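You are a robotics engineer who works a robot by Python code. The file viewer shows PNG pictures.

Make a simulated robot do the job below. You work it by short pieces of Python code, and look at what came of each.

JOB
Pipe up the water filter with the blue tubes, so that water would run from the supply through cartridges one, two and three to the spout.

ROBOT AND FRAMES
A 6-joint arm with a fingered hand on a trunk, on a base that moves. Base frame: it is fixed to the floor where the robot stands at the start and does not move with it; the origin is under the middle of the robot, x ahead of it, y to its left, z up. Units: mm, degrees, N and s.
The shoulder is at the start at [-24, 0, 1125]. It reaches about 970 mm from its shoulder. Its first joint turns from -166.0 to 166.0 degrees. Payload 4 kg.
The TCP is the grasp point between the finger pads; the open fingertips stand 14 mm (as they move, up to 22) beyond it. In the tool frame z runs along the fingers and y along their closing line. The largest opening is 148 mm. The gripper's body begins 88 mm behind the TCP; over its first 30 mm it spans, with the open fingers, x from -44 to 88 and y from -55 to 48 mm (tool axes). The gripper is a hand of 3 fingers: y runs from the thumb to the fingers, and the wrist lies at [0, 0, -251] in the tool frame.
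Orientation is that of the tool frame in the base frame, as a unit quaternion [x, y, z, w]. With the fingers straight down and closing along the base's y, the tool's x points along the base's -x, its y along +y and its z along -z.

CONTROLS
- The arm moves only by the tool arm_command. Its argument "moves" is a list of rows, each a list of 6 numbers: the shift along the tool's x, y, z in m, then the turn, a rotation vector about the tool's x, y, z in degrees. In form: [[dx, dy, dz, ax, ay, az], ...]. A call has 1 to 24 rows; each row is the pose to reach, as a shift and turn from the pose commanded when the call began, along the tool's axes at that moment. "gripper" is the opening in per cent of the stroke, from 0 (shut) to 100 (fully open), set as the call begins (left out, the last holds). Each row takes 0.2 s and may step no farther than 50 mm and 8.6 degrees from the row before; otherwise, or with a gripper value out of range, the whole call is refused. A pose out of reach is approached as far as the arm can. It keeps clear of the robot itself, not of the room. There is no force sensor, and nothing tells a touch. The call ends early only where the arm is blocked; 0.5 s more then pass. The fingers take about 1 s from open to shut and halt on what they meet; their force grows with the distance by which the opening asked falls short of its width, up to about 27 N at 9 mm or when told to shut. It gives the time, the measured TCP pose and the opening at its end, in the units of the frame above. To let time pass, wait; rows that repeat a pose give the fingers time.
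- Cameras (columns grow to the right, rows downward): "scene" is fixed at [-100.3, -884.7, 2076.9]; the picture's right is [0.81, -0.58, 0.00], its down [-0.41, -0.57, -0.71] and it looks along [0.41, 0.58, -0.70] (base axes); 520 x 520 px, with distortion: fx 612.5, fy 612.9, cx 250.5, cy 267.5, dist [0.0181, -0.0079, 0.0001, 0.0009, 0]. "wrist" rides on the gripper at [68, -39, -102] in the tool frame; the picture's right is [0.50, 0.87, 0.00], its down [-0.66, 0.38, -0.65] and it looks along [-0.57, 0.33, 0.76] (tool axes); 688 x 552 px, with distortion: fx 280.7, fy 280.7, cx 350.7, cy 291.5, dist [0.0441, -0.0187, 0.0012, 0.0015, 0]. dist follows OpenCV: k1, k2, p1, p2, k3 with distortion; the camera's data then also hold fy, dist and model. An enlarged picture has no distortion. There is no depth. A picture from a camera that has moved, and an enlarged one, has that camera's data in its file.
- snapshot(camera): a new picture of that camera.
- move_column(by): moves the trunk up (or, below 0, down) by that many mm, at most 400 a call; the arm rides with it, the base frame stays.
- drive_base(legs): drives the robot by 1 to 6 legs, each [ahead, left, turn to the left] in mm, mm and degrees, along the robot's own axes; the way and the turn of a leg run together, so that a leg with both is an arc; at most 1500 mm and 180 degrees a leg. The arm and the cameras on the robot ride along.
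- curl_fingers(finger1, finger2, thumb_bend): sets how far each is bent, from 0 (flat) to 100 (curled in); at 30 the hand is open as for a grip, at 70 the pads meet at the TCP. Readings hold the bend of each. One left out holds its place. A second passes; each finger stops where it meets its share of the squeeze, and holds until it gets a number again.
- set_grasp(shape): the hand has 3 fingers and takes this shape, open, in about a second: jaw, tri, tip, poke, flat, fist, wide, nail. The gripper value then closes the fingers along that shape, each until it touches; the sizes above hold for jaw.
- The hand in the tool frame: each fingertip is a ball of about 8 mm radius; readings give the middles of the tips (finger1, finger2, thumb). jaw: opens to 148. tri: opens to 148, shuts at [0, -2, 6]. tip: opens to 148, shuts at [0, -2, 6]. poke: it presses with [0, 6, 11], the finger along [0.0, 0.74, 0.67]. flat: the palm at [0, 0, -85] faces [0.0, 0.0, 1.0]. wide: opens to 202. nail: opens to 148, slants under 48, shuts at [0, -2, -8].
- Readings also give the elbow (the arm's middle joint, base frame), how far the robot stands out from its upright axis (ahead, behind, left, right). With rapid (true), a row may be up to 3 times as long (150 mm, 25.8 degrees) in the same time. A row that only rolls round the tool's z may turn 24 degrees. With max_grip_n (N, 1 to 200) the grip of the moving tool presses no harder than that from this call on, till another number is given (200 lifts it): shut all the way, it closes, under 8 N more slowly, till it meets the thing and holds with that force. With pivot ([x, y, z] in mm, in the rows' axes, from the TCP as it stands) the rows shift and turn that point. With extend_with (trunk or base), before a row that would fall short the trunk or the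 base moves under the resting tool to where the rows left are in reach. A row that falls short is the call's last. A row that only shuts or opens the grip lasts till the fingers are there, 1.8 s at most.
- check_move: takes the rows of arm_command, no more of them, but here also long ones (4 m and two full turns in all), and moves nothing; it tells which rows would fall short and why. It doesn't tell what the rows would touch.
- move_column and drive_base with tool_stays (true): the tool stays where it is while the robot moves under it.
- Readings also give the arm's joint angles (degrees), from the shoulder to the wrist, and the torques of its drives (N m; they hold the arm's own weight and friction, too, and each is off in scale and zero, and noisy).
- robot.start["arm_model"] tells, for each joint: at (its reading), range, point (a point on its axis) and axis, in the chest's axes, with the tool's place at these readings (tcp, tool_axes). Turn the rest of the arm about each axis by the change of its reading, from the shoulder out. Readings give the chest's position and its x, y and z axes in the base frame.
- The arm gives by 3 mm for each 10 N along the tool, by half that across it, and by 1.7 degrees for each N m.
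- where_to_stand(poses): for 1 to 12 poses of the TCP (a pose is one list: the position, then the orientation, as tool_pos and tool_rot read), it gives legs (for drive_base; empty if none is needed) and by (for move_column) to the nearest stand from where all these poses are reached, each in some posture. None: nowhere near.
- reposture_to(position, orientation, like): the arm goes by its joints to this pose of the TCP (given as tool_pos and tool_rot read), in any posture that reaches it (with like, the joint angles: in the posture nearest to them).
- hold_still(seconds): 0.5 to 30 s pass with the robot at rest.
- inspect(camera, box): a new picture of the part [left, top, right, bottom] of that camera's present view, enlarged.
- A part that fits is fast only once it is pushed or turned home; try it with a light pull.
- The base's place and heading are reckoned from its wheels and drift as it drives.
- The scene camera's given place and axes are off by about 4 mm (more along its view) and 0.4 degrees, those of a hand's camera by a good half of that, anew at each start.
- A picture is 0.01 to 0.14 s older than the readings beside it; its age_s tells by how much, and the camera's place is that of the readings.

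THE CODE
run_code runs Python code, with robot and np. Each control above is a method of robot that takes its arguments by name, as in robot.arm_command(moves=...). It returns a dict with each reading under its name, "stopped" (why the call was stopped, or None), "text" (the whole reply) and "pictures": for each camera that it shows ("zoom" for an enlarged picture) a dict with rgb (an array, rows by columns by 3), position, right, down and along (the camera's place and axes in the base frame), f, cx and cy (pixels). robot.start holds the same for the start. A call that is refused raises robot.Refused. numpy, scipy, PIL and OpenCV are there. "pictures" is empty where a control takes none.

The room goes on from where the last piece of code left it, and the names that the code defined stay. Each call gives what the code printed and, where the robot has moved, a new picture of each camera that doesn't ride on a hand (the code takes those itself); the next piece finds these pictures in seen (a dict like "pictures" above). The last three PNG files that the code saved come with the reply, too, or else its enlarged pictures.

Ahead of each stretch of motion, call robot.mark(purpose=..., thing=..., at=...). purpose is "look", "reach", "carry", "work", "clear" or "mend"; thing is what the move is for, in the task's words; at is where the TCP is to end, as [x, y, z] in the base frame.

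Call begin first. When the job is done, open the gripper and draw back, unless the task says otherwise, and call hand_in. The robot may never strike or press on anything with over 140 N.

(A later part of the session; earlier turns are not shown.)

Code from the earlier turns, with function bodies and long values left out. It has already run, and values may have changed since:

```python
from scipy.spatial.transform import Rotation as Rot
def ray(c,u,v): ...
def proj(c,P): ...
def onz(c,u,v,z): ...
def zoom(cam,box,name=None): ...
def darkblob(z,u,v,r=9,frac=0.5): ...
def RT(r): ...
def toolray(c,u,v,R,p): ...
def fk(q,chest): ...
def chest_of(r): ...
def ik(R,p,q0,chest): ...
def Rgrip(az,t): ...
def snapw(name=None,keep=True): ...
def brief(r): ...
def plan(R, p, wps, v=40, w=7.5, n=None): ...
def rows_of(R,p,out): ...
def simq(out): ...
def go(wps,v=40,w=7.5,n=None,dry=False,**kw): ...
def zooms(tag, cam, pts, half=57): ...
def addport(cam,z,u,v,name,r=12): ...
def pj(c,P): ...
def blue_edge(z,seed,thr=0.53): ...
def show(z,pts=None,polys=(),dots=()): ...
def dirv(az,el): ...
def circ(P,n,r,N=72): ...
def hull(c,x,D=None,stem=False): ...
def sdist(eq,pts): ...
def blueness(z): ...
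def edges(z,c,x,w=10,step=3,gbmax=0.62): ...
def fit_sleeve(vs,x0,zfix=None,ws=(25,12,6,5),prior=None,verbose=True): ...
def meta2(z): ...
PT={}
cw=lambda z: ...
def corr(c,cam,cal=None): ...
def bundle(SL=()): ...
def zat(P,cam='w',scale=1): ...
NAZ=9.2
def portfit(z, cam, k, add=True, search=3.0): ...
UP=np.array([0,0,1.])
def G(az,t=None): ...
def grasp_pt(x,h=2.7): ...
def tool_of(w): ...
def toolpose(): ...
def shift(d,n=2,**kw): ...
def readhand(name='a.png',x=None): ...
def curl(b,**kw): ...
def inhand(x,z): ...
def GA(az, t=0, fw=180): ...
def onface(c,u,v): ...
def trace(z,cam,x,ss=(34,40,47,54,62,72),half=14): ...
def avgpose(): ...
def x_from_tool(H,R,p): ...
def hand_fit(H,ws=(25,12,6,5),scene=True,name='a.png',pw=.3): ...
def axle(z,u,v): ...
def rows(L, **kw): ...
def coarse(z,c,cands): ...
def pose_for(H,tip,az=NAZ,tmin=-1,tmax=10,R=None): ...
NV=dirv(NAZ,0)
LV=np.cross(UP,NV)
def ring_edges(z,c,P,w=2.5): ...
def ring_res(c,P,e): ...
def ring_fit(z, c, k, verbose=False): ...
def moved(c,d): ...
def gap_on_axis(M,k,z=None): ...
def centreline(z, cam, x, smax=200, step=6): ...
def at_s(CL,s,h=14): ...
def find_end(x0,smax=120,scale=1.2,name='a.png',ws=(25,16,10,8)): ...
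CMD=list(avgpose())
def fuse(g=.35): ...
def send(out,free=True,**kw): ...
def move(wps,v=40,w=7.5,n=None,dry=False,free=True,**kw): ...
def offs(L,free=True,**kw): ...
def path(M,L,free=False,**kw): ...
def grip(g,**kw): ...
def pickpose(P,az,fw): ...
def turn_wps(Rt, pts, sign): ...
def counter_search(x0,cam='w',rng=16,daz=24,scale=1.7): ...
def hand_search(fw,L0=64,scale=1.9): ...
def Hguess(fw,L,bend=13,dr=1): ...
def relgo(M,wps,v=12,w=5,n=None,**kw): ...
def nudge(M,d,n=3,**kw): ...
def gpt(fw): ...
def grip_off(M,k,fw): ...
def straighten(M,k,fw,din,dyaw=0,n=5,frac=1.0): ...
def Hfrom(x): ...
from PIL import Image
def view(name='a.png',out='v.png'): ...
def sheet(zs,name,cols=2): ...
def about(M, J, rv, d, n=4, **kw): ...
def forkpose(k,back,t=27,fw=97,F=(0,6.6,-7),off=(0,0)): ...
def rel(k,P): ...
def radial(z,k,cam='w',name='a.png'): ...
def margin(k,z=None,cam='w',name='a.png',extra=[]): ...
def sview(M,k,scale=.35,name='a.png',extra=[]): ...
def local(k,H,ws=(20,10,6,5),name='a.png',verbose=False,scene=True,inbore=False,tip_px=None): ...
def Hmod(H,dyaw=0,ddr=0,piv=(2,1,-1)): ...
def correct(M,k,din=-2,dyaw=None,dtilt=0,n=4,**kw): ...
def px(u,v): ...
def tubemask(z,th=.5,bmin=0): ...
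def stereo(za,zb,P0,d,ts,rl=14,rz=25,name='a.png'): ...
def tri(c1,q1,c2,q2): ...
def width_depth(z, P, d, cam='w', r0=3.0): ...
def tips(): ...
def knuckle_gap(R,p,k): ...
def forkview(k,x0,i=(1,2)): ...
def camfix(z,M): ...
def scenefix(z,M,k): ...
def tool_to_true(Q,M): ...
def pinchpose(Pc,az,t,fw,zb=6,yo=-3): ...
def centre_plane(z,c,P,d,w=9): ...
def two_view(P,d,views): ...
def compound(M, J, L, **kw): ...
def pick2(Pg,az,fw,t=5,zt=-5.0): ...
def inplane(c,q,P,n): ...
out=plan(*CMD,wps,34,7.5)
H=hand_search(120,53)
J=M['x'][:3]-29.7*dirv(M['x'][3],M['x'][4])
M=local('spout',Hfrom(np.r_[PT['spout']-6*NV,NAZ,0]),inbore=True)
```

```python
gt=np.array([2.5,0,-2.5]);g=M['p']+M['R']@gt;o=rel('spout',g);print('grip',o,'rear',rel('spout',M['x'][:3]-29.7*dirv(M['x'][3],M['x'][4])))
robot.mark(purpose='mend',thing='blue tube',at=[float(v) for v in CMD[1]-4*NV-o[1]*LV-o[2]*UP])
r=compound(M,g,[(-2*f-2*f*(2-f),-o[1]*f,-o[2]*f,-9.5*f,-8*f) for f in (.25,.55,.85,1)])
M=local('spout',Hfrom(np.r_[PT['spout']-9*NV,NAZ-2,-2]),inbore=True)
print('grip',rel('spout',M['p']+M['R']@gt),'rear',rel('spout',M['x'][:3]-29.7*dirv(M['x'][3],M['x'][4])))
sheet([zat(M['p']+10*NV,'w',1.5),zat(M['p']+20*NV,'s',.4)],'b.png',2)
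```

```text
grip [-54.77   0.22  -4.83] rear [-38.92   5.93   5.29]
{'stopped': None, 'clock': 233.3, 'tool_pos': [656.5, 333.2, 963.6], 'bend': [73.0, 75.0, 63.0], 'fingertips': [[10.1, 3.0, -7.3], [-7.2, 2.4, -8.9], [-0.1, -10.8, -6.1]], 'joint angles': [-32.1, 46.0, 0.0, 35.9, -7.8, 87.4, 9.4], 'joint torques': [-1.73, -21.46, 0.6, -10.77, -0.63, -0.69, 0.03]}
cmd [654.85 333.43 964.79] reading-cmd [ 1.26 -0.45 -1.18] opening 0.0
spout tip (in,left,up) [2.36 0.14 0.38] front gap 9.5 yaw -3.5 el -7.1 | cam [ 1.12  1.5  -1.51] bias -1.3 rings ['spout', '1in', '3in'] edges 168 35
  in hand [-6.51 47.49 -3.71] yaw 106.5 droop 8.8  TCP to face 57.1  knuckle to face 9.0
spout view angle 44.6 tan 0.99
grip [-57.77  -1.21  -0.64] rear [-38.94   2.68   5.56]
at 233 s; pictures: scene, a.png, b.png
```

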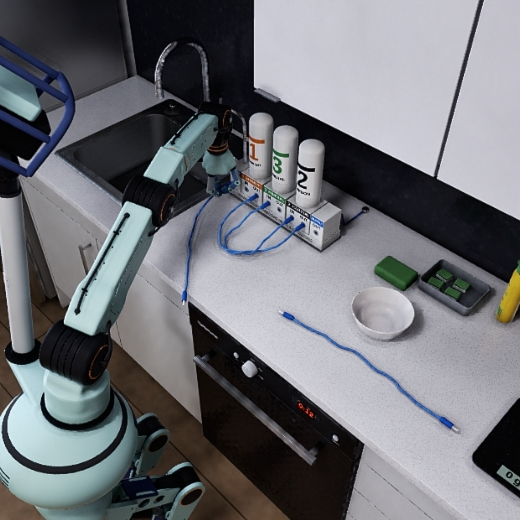

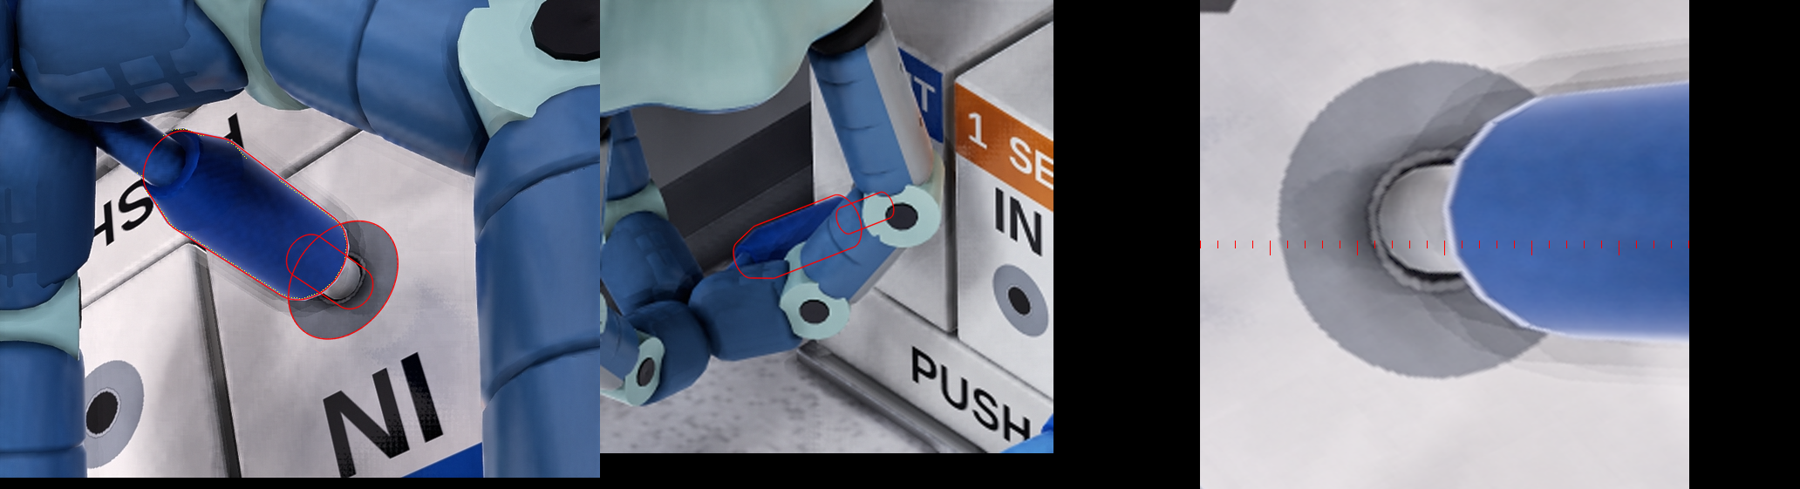

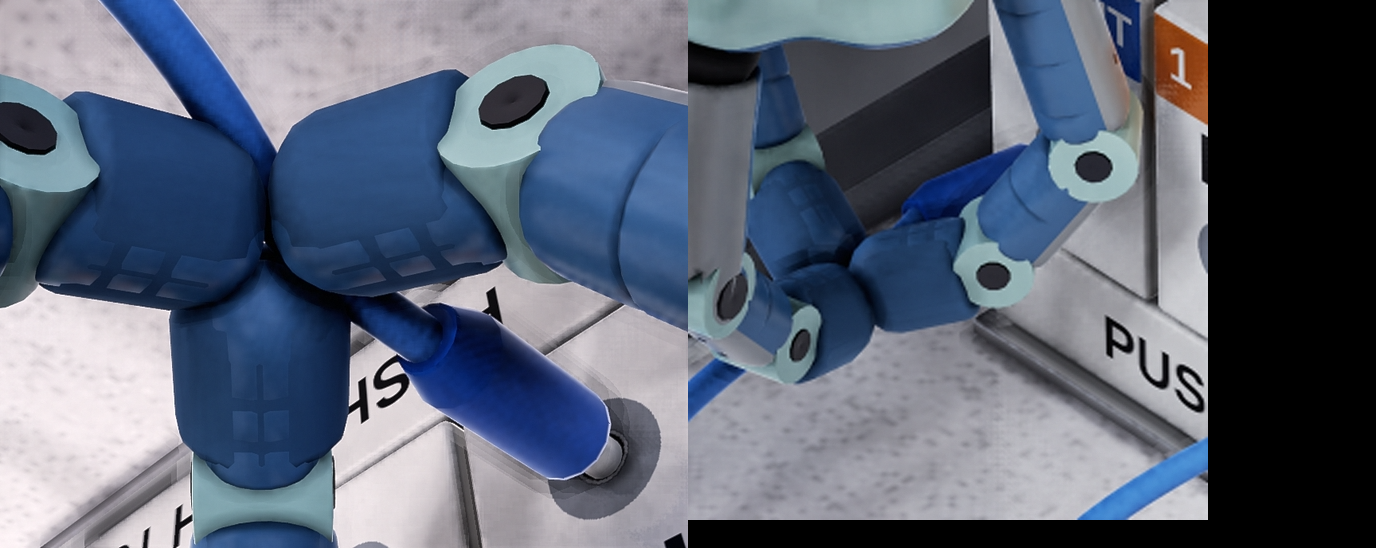

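```python
robot.mark(purpose='mend',thing='blue tube',at=[float(v) for v in CMD[1]+4*UP+1.5*LV])
r=path(M,[(0,2,3.5),(0,4,7),(0,6,11)])
M=local('spout',Hfrom(np.r_[PT['spout']-8.5*NV+1.2*UP+.6*LV,NAZ-4,-8]),inbore=True)
print('grip',rel('spout',M['p']+M['R']@gt),'rear',rel('spout',M['x'][:3]-29.7*dirv(M['x'][3],M['x'][4])))
sheet([zat(M['p']+10*NV,'w',1.5),zat(M['p']+20*NV,'s',.4)],'b.png',2)
```

```text
{'stopped': None, 'clock': 234.4, 'tool_pos': [654.7, 337.4, 974.5], 'bend': [73.0, 75.0, 63.0], 'fingertips': [[10.1, 3.0, -7.3], [-7.4, 2.5, -7.6], [0.0, -10.3, -7.2]], 'joint angles': [-32.6, 47.4, 0.0, 31.4, -7.9, 90.6, 9.5], 'joint torques': [-3.17, -21.87, 0.18, -11.13, -0.02, -0.54, 0.0]}
cmd [653.89 339.36 975.79] reading-cmd [ 0.67 -2.13 -1.57] opening 0.0
spout tip (in,left,up) [ 4.31 -0.38 -0.53] front gap 7.5 yaw -3.8 el -10.4 | cam [-0.15  1.78 -0.4 ] bias -0.8 rings ['spout', '1in', '1out', '3in'] edges 145 0
  in hand [-12.8   48.9    8.35] yaw 106.9 droop 12.2  TCP to face 58.2  knuckle to face 10.0
spout view angle 47.3 tan 1.08
grip [-58.88   4.2   10.86] rear [-36.61   2.34   6.99]
at 234 s; pictures: scene, a.png, b.png
```

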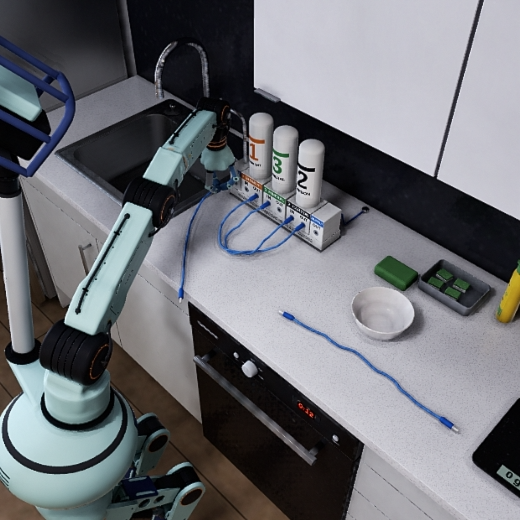

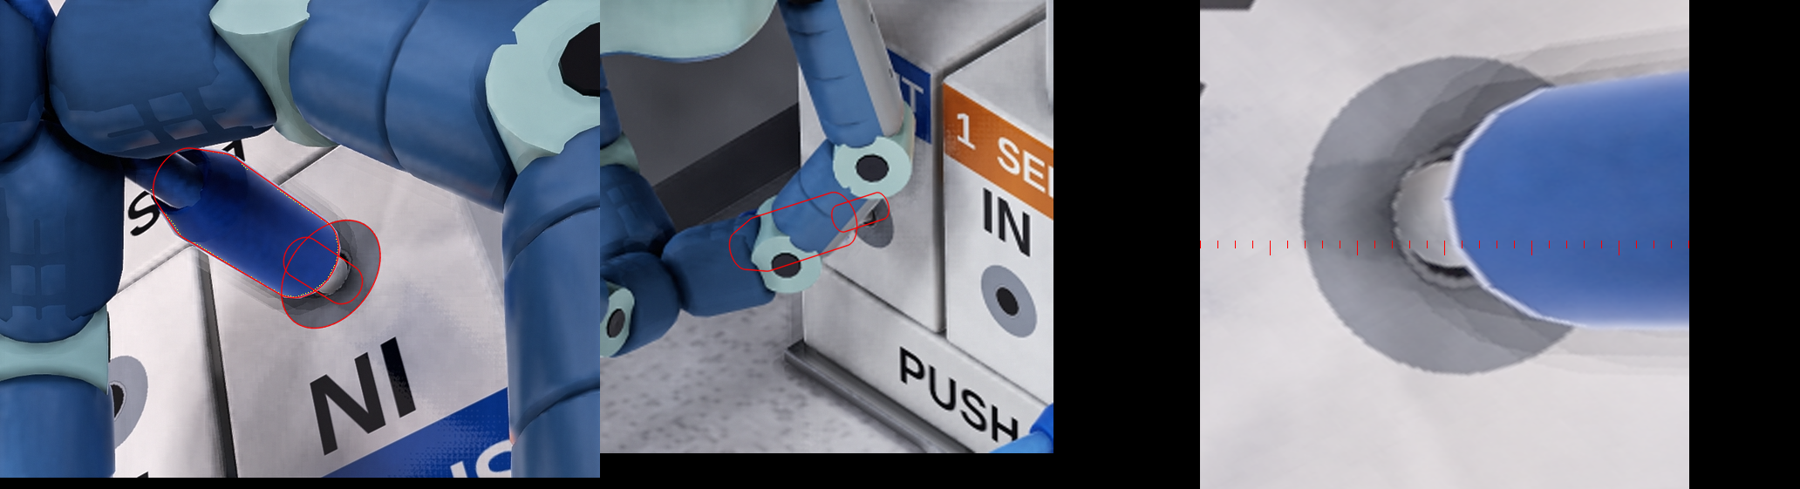

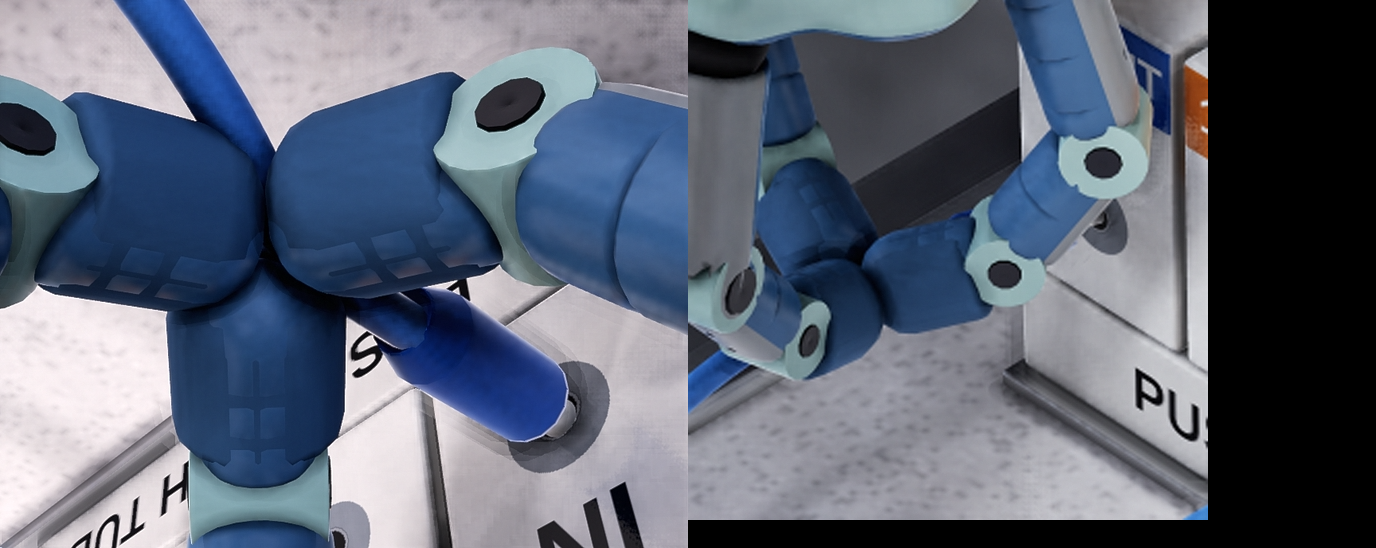

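```python
g=M['p']+M['R']@gt
robot.mark(purpose='work',thing='blue tube',at=[float(v) for v in CMD[1]+14*NV-10*UP-4*LV])
r=compound(M,g,[(1.2*f,-4.6*f,-10*f,3*f,0) for f in (.3,.65,1)])
M=local('spout',Hfrom(np.r_[PT['spout']-7.5*NV,NAZ,-1]),inbore=True)
print('grip',rel('spout',M['p']+M['R']@gt),'rear',rel('spout',M['x'][:3]-29.7*dirv(M['x'][3],M['x'][4])))
```

```text
{'stopped': None, 'clock': 235.4, 'tool_pos': [655.6, 334.3, 966.3], 'bend': [73.0, 75.0, 63.0], 'fingertips': [[10.1, 3.0, -7.3], [-7.4, 2.5, -7.6], [0.6, -10.7, -6.1]], 'joint angles': [-32.7, 42.2, 0.0, 43.4, -9.4, 81.1, 10.5], 'joint torques': [-1.77, -20.68, 0.01, -10.41, -0.86, -1.24, 0.02]}
cmd [655.94 335.03 965.83] reading-cmd [ 0.03 -1.42 -0.1 ] opening 0.0
spout tip (in,left,up) [2.29 0.14 0.36] front gap 9.6 yaw -3.3 el -7.7 | cam [ 0.56  2.47 -0.76] bias -1.5 rings ['spout', '1in', '3in'] edges 157 26
  in hand [-7.71 46.93  1.  ] yaw 106.4 droop 12.6  TCP to face 56.9  knuckle to face 11.1
spout view angle 43.0 tan 0.93
grip [-57.72   0.04   1.43] rear [-38.97   2.54   5.93]
at 235 s; pictures: scene, a.png
```

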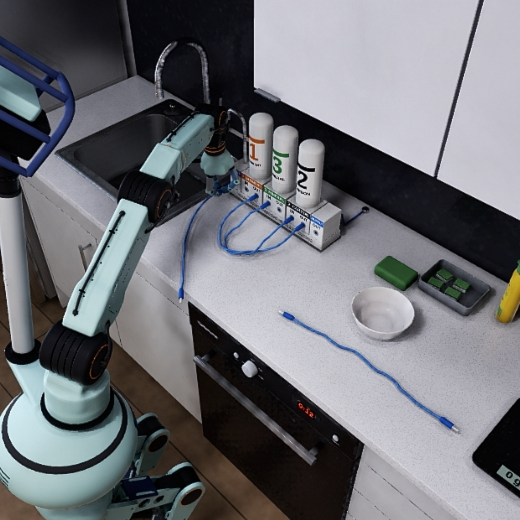

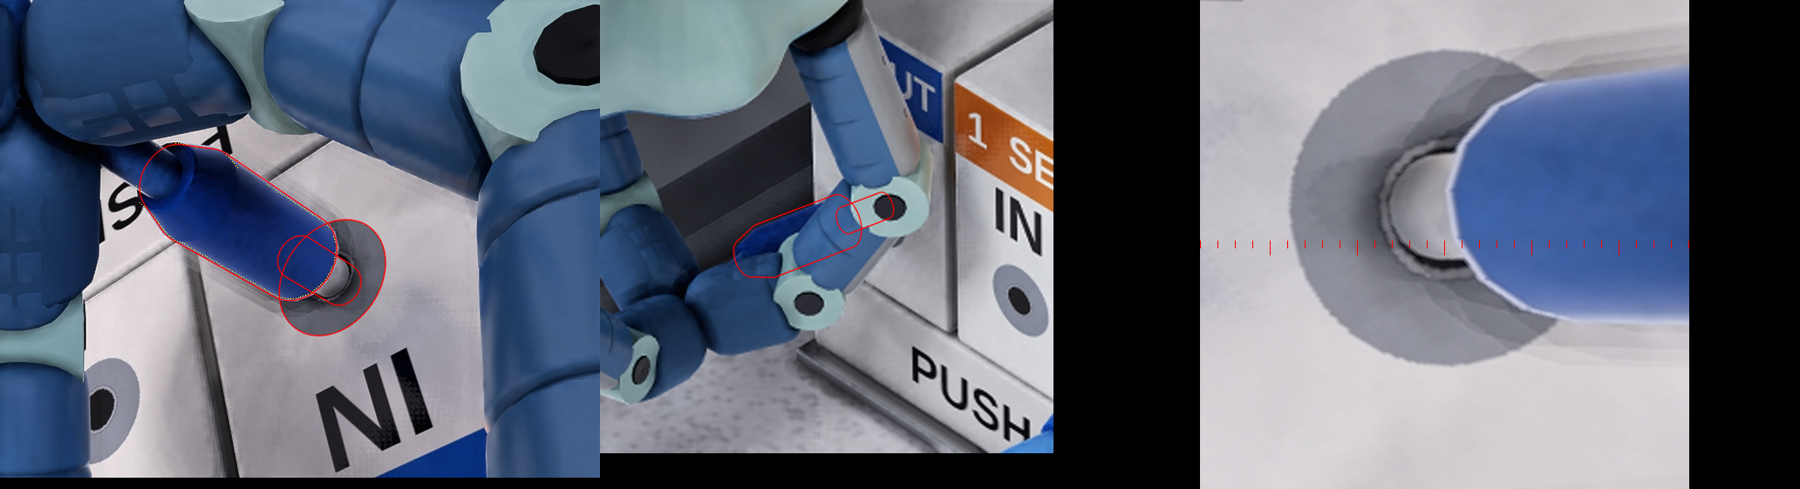

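```python
robot.mark(purpose='mend',thing='blue tube',at=[float(v) for v in CMD[1]-9*NV])
r=path(M,[(-3,0,0),(-6.5,0,0),(-9,0,0)])
H=hand_search(120,51);M=local('spout',H)
def shape(M,k,gt):
    n=dirv(M['x'][3],M['x'][4]);J=rel(k,M['x'][:3]-29.7*n);G=rel(k,M['p']+M['R']@gt);Tp=M['e']
    f=(J[0]-Tp[0])/(G[0]-Tp[0]);print('tip',Tp.round(1),'rear',J.round(1),'grip',G.round(1),'bow',(J-Tp-f*(G-Tp))[1:].round(1),'link yaw/el',np.degrees(np.arctan2((J-G)[1:],(J-G)[0])).round(1))
shape(M,'spout',gt)
sheet([zat(M['p']+10*NV,'w',1.5),zat(M['p']+20*NV,'s',.4)],'b.png',2)
```

```text
{'stopped': None, 'clock': 236.4, 'tool_pos': [647.4, 332.5, 966.4], 'bend': [73.0, 75.0, 63.0], 'fingertips': [[10.1, 3.0, -7.3], [-7.4, 2.5, -7.6], [0.6, -10.7, -6.1]], 'joint angles': [-33.0, 40.1, 0.0, 47.1, -9.5, 79.4, 11.2], 'joint torques': [-2.36, -19.84, 0.08, -9.89, -0.12, 0.0, -0.05]}
cmd [647.05 333.59 965.83] reading-cmd [ 0.96 -0.78  0.93] opening 0.0
coarse 0.28
spout tip (in,left,up) [-4.32 -1.63 10.57] front gap 16.2 yaw -4.3 el 5.7 | cam [-0.56  0.72 -1.93] bias -2.0 rings ['spout', '1in', '3in'] edges 190 31
  in hand [-10.13  48.63  -4.93] yaw 107.8 droop -0.5  TCP to face 65.2  knuckle to face 19.5
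tip [-4.3 -1.6 10.6] rear [-45.7   1.5   6.5] grip [-66.    0.1   2.5] bow [1.9 1.3] link yaw/el [ 3.7 11. ]
at 237 s; pictures: scene, a.png, b.png
```

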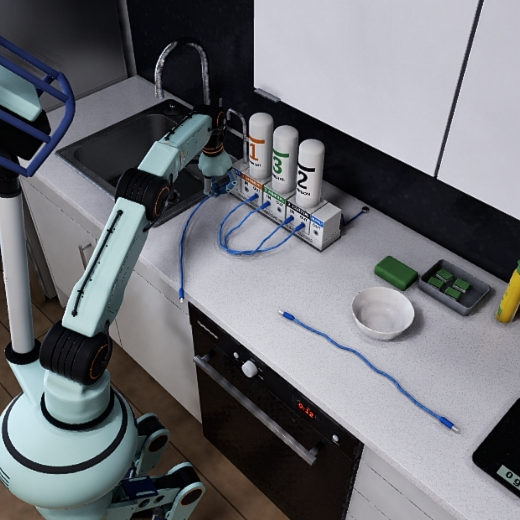

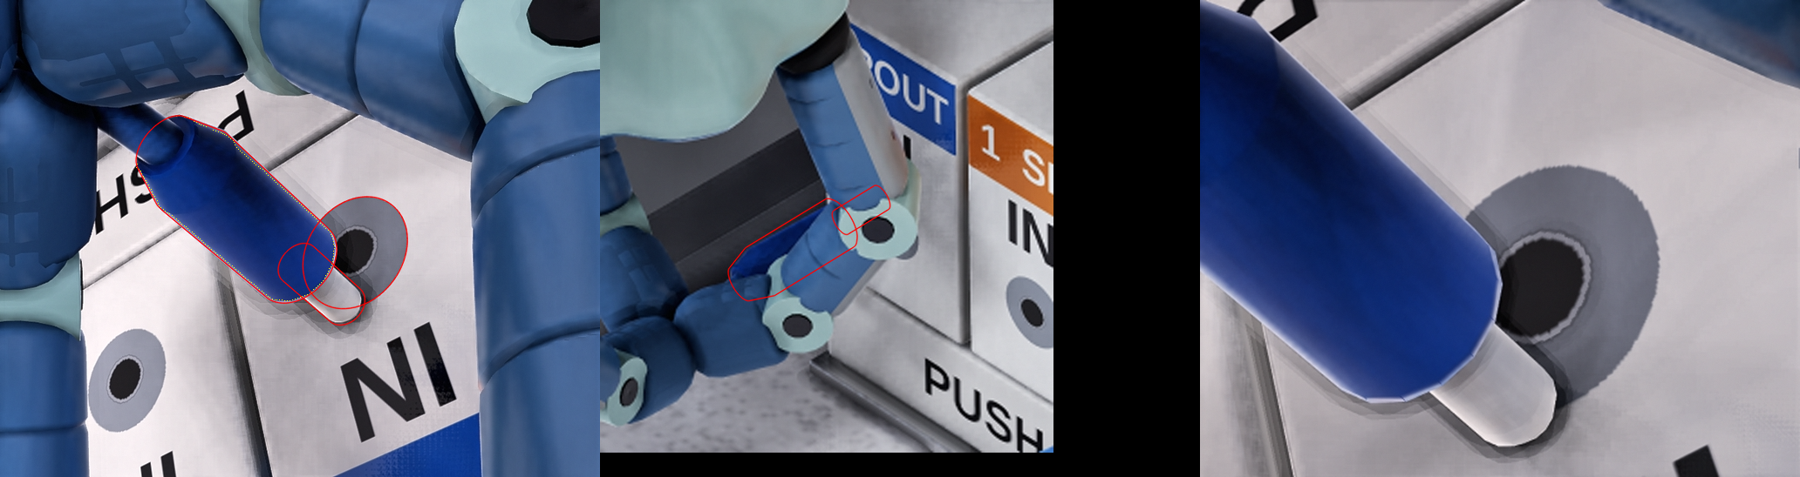

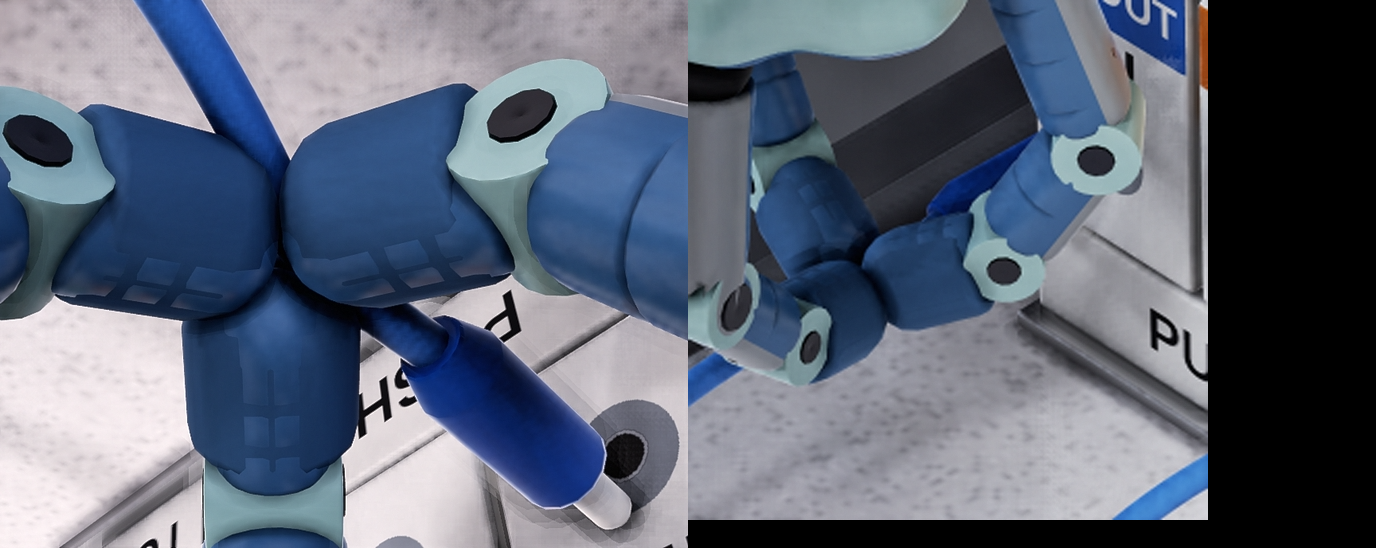

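```python
Rfin=GA(NAZ,0,97.5);pfin=PT['spout']-43*NV-3*UP
Q=simq(plan(*CMD,[(Rfin,pfin)],8,3));print(Q[-1].round(1),knuckle_gap(Rfin,PT['spout']-47.5*NV,'spout'))
print(robot.check_move(moves=rows_of(*CMD,[(Rfin,pfin)]))['text'])
```

```text
[-31.1  57.9   0.   12.1  -5.9  99.8  13.    2.4] 2.12763871305129
would fall short: row 1 (row 1: the arm is stretched; short by 5.0 mm and 1.0 degrees; the last pose is in reach with the trunk moved by 50.0 mm; with extend_with the robot looks for a place from which the rows are in reach)
fingertips at the last pose, as now bent (base frame): [[670.0, 350.0, 969.0], [674.0, 333.0, 970.0], [661.0, 336.0, 968.0]]
at 237 s; pictures: scene
```

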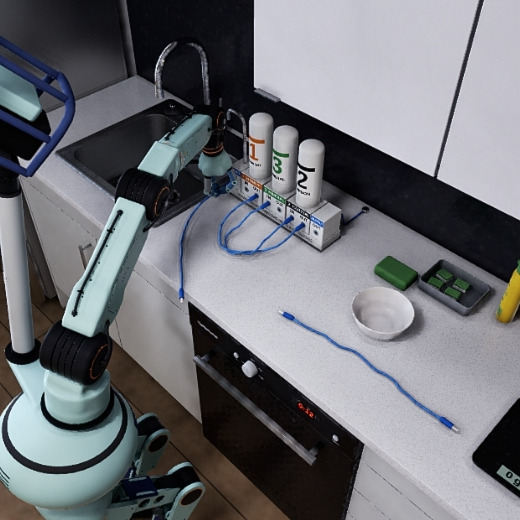

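```python
for roll in (8,12,16):
    Qr=Rot.from_rotvec(np.radians(roll)*NV).as_matrix();Rr=Qr@Rfin
    Q=simq(plan(*CMD,[(Rr,pfin)],8,3));print(roll,Rr[:,2],Q[-1].round(1),robot.check_move(moves=rows_of(*CMD,[(Rr,pfin)]))['text'][:60])
z=zoom('scene',[215,70,335,190]);c=corr(meta2(z),'s');Image.fromarray(z['rgb']).resize((1040,1040)).save('a.png')
mid=(PT['1in']+PT['1out'])/2
for back in (40,45,50):
    A=np.array([mid+back*NV+h*UP for h in (50,230)]);print(back,pj(c,A)*2,pj(c,A[0:1]+38*np.array([.81,-.58,0]))*2)
```

```text
8 [-0.02  0.14 -0.99] [-28.2  49.8   0.   28.5   2.3  89.2  11.    0. ] every row is in reach
fingertips at the last pose, as now be
12 [-0.03  0.21 -0.98] [-26.7  47.2   0.   33.8   6.5  85.4   9.2   0. ] every row is in reach
fingertips at the last pose, as now be
16 [-0.04  0.27 -0.96] [-25.2  45.4   0.   38.   10.8  82.3   7.    0. ] every row is in reach
fingertips at the last pose, as now be
40 [[399.71 888.02]
 [405.18 417.16]] [[512.32 888.13]]
45 [[410.17 881.78]
 [416.44 411.15]] [[522.63 881.89]]
50 [[420.61 875.56]
 [427.66 405.15]] [[532.91 875.67]]
at 237 s; pictures: scene, a.png
```

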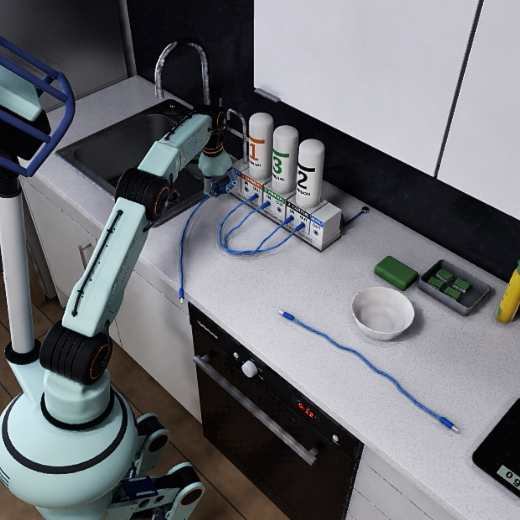

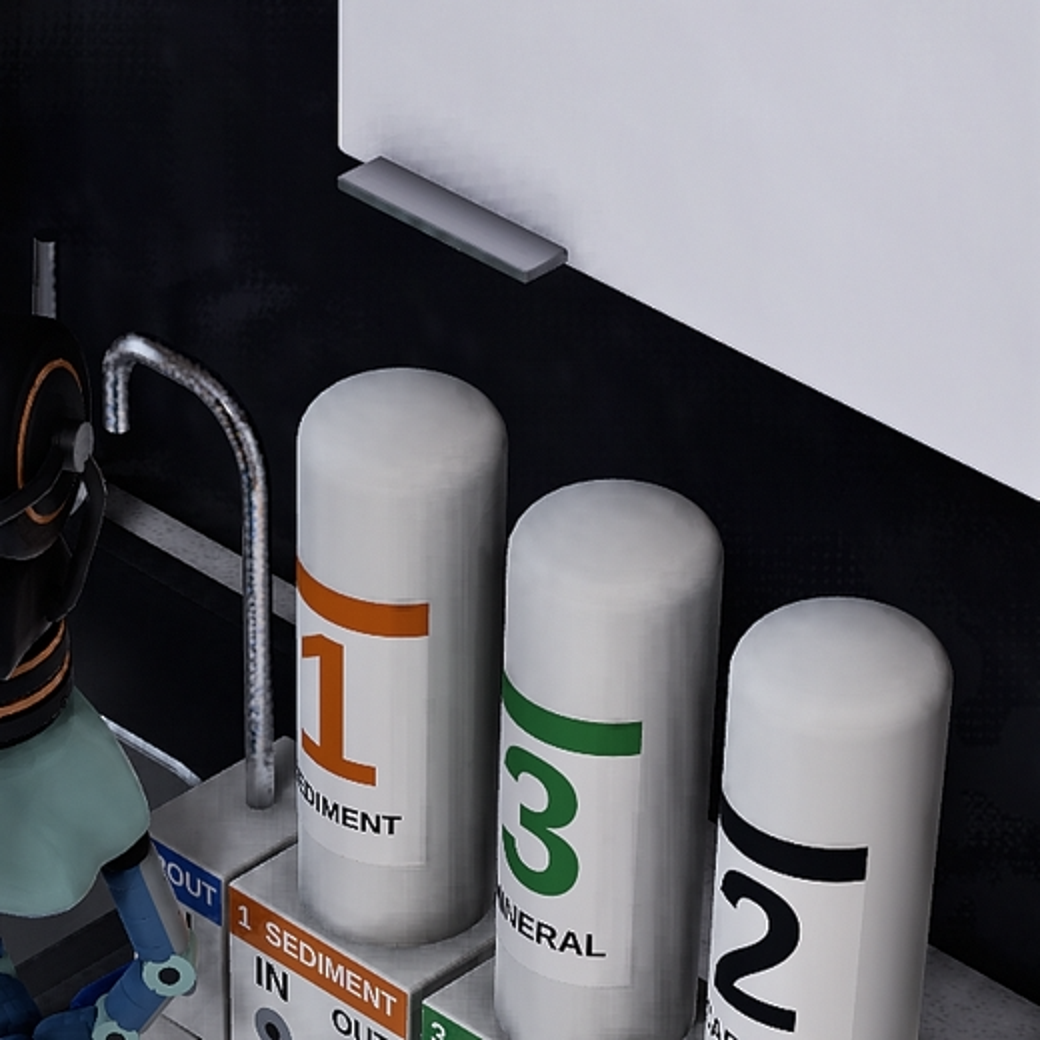

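```python
robot.mark(purpose='mend',thing='blue tube',at=[float(v) for v in CMD[1]-4*UP])
Qt=Rot.from_rotvec(np.radians(10*NV))*Rot.from_rotvec(np.radians(4.2*LV-.5*UP))
r=about(M,M['tip'],np.degrees(Qt.as_rotvec()),(-3.3-M['e'][0],-M['e'][1],-M['e'][2]),n=4)
M=local('spout',M['H']);shape(M,'spout',gt)
```

```text
{'stopped': None, 'clock': 237.7, 'tool_pos': [648.8, 336.2, 959.0], 'bend': [73.0, 75.0, 63.0], 'fingertips': [[10.1, 3.0, -7.3], [-7.4, 2.5, -7.6], [0.6, -10.7, -6.1]], 'joint angles': [-28.9, 41.2, 0.0, 45.8, 2.4, 79.8, 5.8], 'joint torques': [-2.16, -20.26, 0.38, -9.66, 0.2, 0.02, -0.06]}
cmd [646.95 336.81 959.81] reading-cmd [ 1.02 -0.66 -0.69] opening 0.0
spout tip (in,left,up) [-2.95 -0.54 -2.71] front gap 14.9 yaw -5.9 el 0.0 | cam [ 0.69  1.03 -1.4 ] bias -1.4 rings ['spout', '1in', '3in'] edges 191 46
  in hand [-11.05  48.89  -4.07] yaw 108.8 droop -0.2  TCP to face 65.0  knuckle to face 16.2
tip [-2.9 -0.5 -2.7] rear [-44.4   3.7  -2.7] grip [-65.5   3.2  -4.5] bow [1.8 1.2] link yaw/el [1.5 4.9]
at 238 s; pictures: scene, a.png
```

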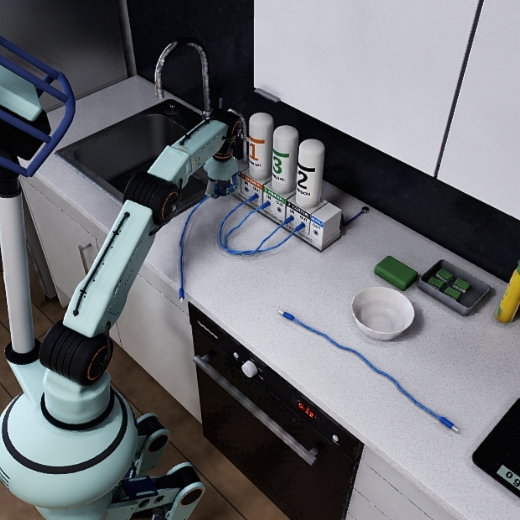

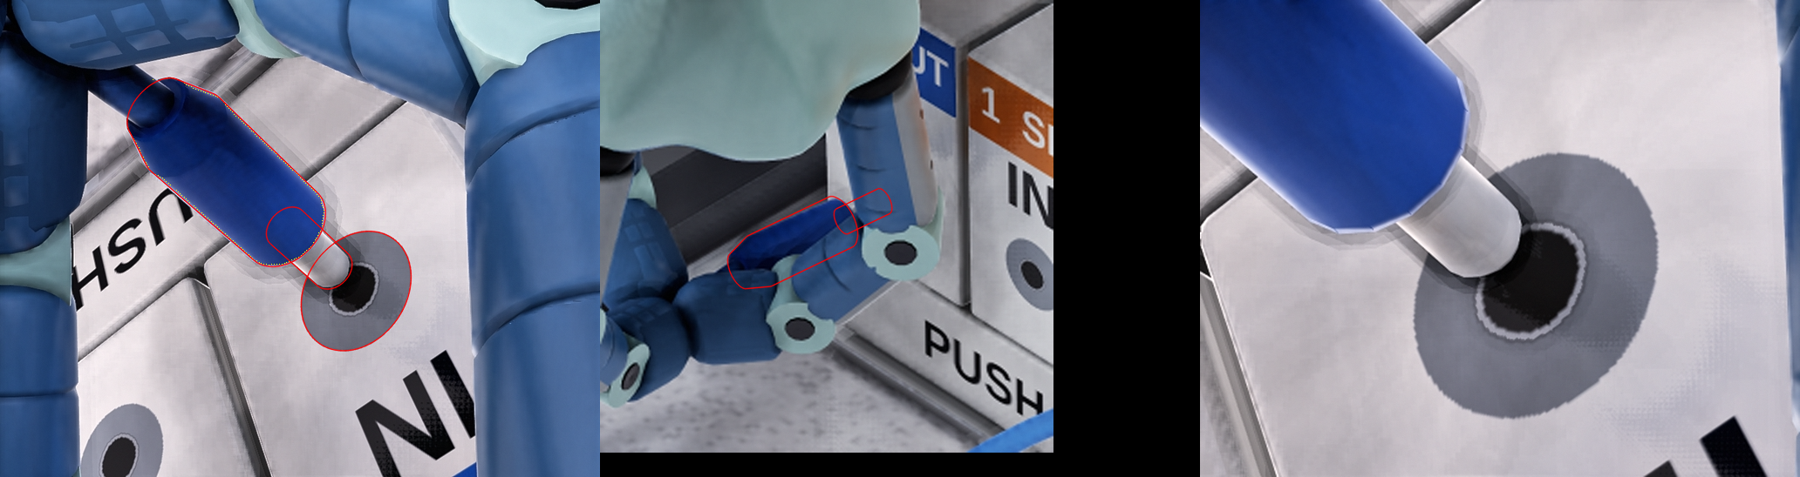

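```python
import inspect as _i
robot.mark(purpose='work',thing='blue tube',at=(CMD[1]+6*NV+2.6*UP).tolist())
r=path(M,[(0.3,0.5,2.6),(1.5,0.5,2.6),(4,0.5,2.6),(6.5,0.5,2.6)])
print(r['joint torques'] if 'joint torques' in r else [l for l in r['text'].split('\n') if 'torq' in l])
M=local('spout',M['H'],inbore=True);shape(M,'spout',gt)
```

```text
{'stopped': None, 'clock': 238.9, 'tool_pos': [653.0, 339.2, 962.3], 'bend': [73.0, 75.0, 63.0], 'fingertips': [[10.1, 3.0, -7.3], [-7.4, 2.5, -7.6], [0.6, -10.7, -6.1]], 'joint angles': [-28.8, 43.1, 0.0, 41.6, 2.4, 82.2, 5.8], 'joint torques': [-1.6, -21.44, 0.24, -10.23, -0.43, -1.23, -0.02]}
cmd [653.28 338.35 962.41] reading-cmd [-0.16  0.14 -0.19] opening 0.0
[-1.6, -21.44, 0.24, -10.23, -0.43, -1.23, -0.02]
spout tip (in,left,up) [1.54 0.28 0.21] front gap 10.3 yaw -8.1 el -2.0 | cam [ 1.29  2.49 -1.42] bias -1.1 rings ['spout', '1in', '3in'] edges 192 48
  in hand [-10.54  46.91  -4.72] yaw 111.2 droop 1.3  TCP to face 58.4  knuckle to face 9.6
spout view angle 45.3 tan 1.01
tip [1.5 0.3 0.2] rear [-39.7   6.2   1.7] grip [-59.    4.6  -1.7] bow [2.9 2.7] link yaw/el [4.7 9.8]
at 239 s; pictures: scene, a.png
```

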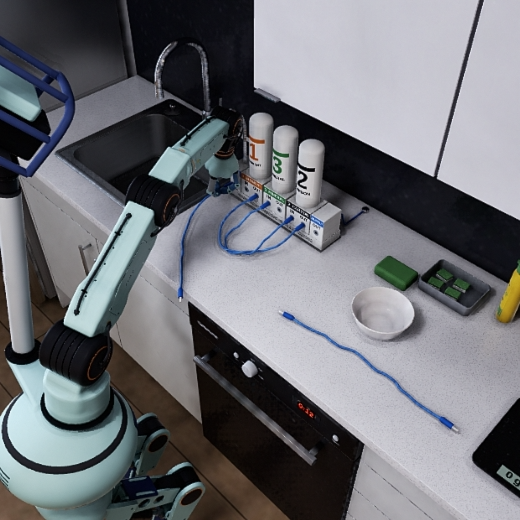

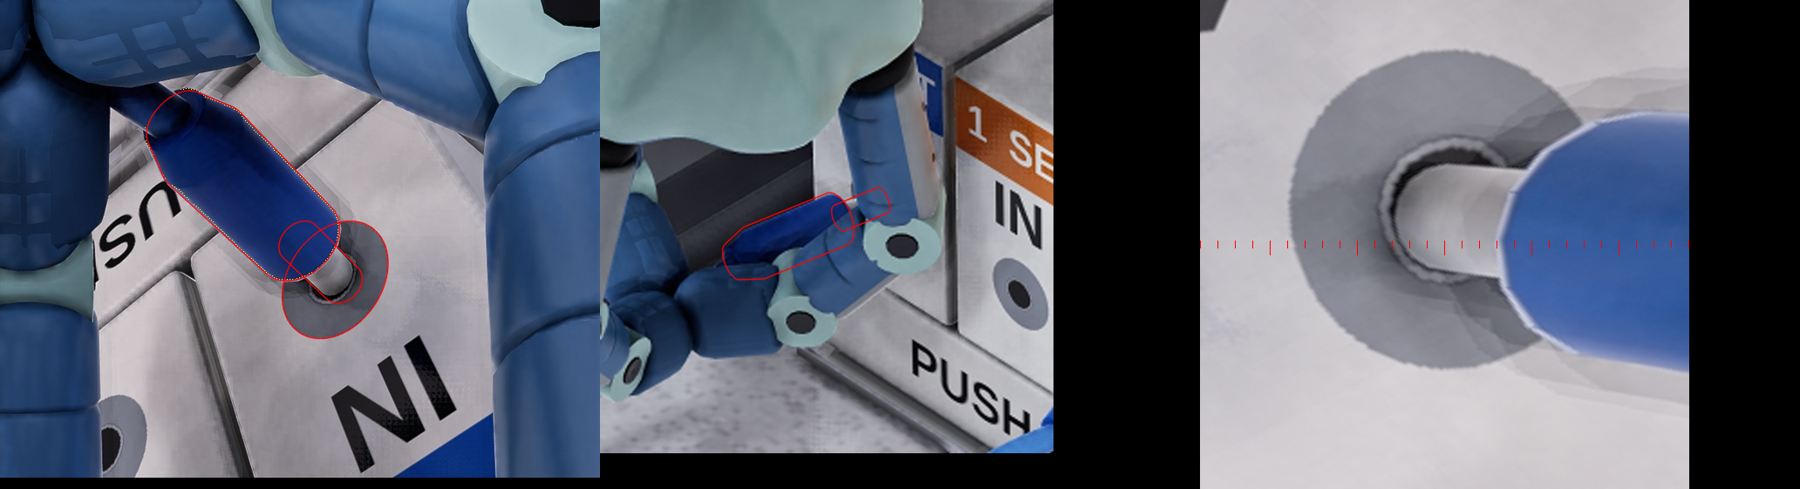

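```python
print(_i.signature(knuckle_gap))
n=dirv(M['x'][3],M['x'][4]);J=M['x'][:3]-29.7*n
for y in (0,-3.5,-6):
    Q=Rot.from_rotvec(np.radians(y*UP)).as_matrix();pn=J+Q@(M['p']-J)-4.6*LV-1.6*UP
    print(y,knuckle_gap(Q@M['R'],pn,'spout'))
robot.mark(purpose='work',thing='blue tube',at=(CMD[1]+1.5*NV-4*LV-1.6*UP).tolist())
r=compound(M,J,[(0.2,-1.6,-.6,0,-1.2),(0.6,-3.2,-1.2,0,-2.4),(1.5,-4.6,-1.8,0,-3.5)])
M=local('spout',M['H'],inbore=True);shape(M,'spout',gt)
```

```text
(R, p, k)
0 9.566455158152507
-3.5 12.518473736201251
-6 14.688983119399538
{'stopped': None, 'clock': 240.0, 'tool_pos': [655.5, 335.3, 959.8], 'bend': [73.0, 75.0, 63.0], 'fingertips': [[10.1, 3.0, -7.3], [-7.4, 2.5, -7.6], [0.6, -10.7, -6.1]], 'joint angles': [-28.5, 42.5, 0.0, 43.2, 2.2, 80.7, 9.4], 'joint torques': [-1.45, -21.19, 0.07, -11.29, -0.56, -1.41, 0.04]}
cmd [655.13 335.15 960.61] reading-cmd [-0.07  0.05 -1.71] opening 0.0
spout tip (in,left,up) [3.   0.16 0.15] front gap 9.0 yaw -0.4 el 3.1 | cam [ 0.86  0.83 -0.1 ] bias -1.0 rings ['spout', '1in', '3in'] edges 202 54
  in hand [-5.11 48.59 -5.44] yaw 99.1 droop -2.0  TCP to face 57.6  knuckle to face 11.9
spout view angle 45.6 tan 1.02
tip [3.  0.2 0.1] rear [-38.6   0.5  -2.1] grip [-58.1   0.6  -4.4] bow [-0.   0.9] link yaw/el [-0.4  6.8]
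at 240 s; pictures: scene, a.png
```

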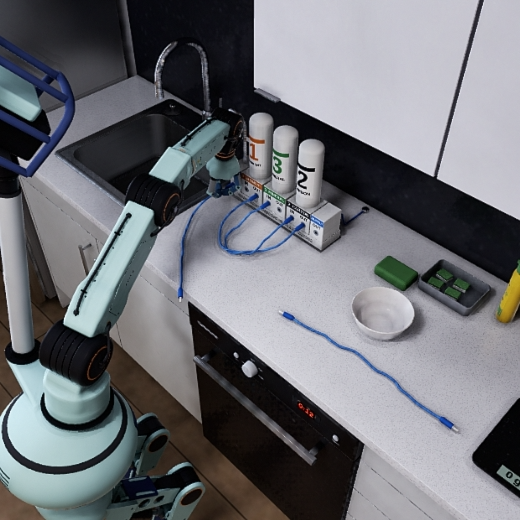

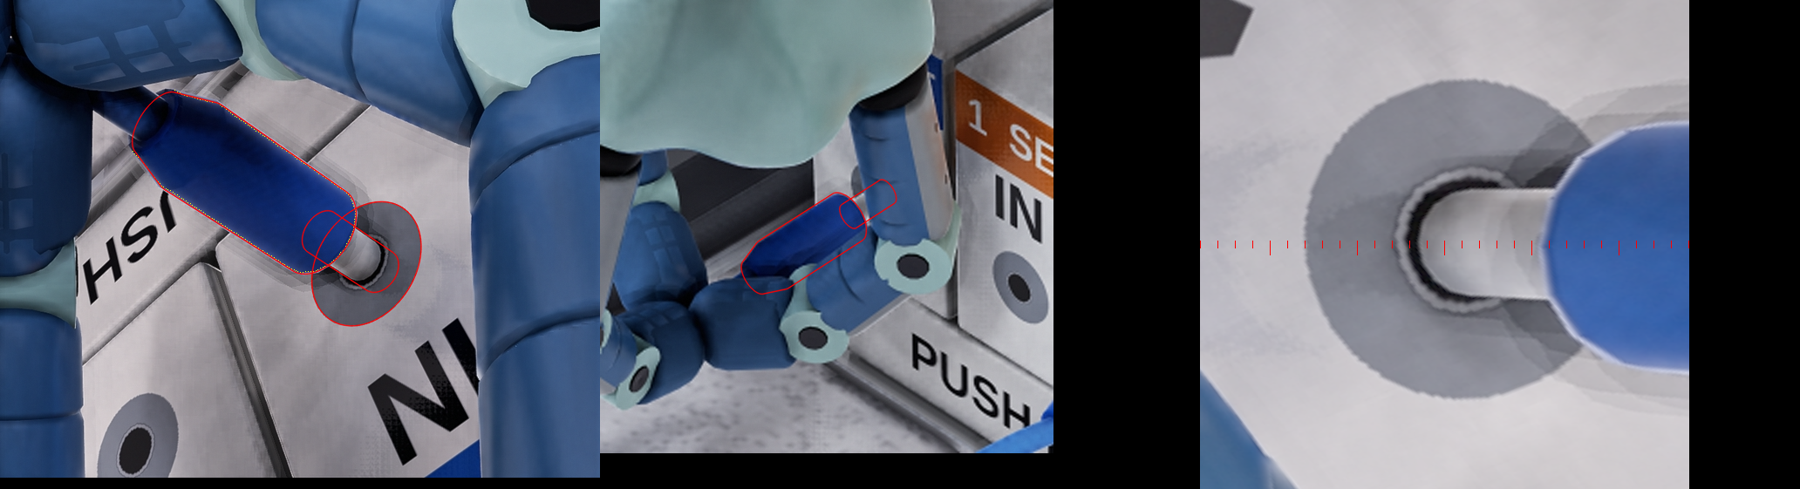

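```python
robot.mark(purpose='work',thing='blue tube',at=(CMD[1]+5*NV).tolist())
r=path(M,[(2.5,0,0),(5,0,0)])
M=local('spout',M['H'],inbore=True);shape(M,'spout',gt)
```

```text
{'stopped': None, 'clock': 240.7, 'tool_pos': [660.5, 337.1, 960.4], 'bend': [73.0, 75.0, 63.0], 'fingertips': [[10.1, 3.0, -7.3], [-7.4, 2.5, -7.6], [0.6, -10.7, -6.1]], 'joint angles': [-28.4, 43.9, 0.0, 40.4, 2.2, 82.2, 9.3], 'joint torques': [-1.07, -21.55, 0.33, -11.26, -0.62, -2.01, 0.05]}
cmd [660.07 335.94 960.61] reading-cmd [-0.21  0.55 -0.21] opening 0.0
spout tip (in,left,up) [6.31 0.08 0.13] front gap 5.7 yaw -0.8 el 0.5 | cam [ 0.64  1.28 -1.58] bias -1.1 rings ['spout', '1in', '3in'] edges 202 54
  in hand [-5.23 47.51 -5.26] yaw 99.8 droop 0.4  TCP to face 53.3  knuckle to face 7.5
spout view angle 47.5 tan 1.09
tip [6.3 0.1 0.1] rear [-35.4   0.7  -0.2] grip [-53.8   0.9  -3.5] bow [0.  2.2] link yaw/el [-0.7 10.1]
at 241 s; pictures: scene, a.png
```

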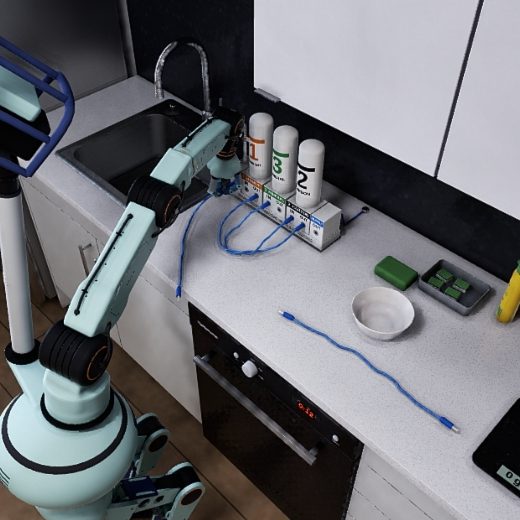

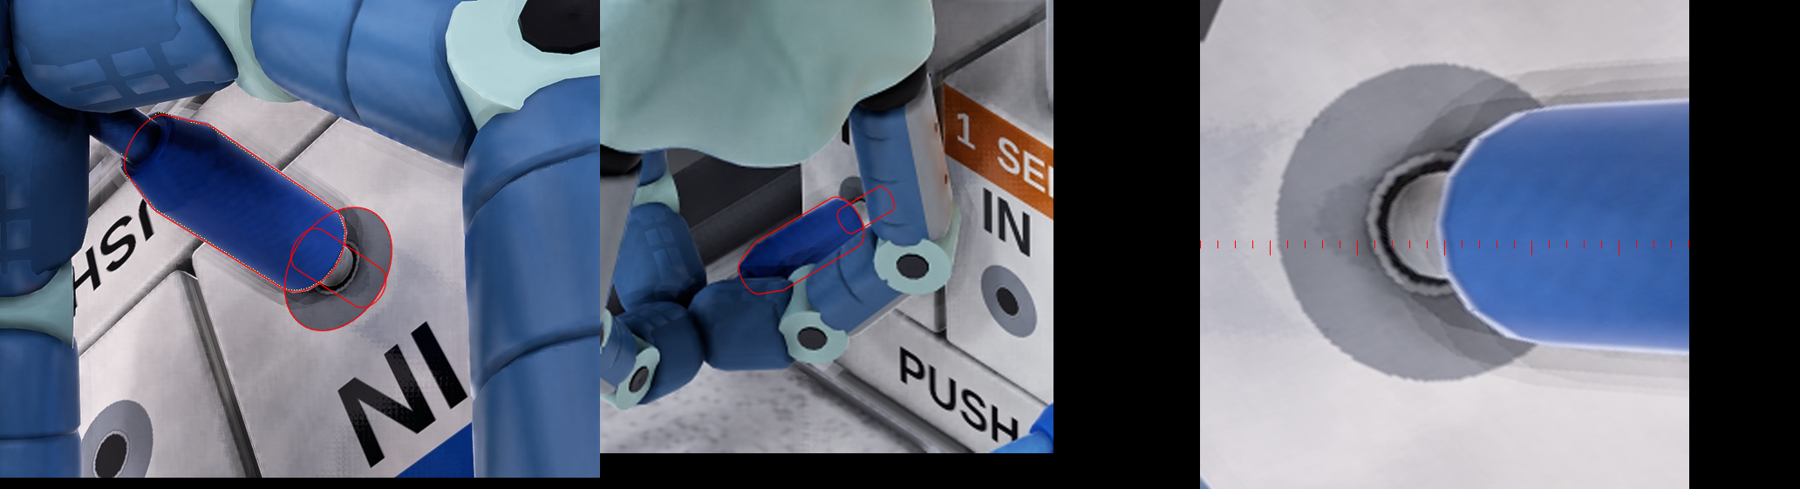

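```python
robot.mark(purpose='work',thing='blue tube',at=(CMD[1]+4*NV+4.5*UP).tolist())
r=path(M,[(0.3,-.3,2.2),(1.5,-.6,4.5),(4,-.6,4.5)])
M=local('spout',M['H'],inbore=True);shape(M,'spout',gt)
```

```text
{'stopped': None, 'clock': 241.9, 'tool_pos': [662.8, 336.8, 965.1], 'bend': [73.0, 75.0, 63.0], 'fingertips': [[10.2, 1.8, -7.7], [-6.6, 0.9, -7.8], [0.6, -10.7, -6.1]], 'joint angles': [-28.3, 44.8, 0.0, 37.9, 2.6, 83.7, 9.0], 'joint torques': [0.63, -21.86, 0.43, -12.82, -1.1, -3.41, -0.03]}
cmd [664.11 335.99 965.11] reading-cmd [-0.97  0.59 -0.23] opening 0.0
spout tip (in,left,up) [ 6.95 -0.06 -0.39] front gap 5.0 yaw -0.5 el -5.4 | cam [-0.28  1.48 -1.02] bias -1.2 rings ['spout', '1in', '3in'] edges 191 47
  in hand [-5.8  45.07 -1.52] yaw 100.4 droop 6.2  TCP to face 50.4  knuckle to face 4.4
spout view angle 49.4 tan 1.17
tip [ 6.9 -0.1 -0.4] rear [-34.6   0.3   3.5] grip [-50.8   1.    1.1] bow [-0.4  2.8] link yaw/el [-2.5  8.4]
at 242 s; pictures: scene, a.png
```

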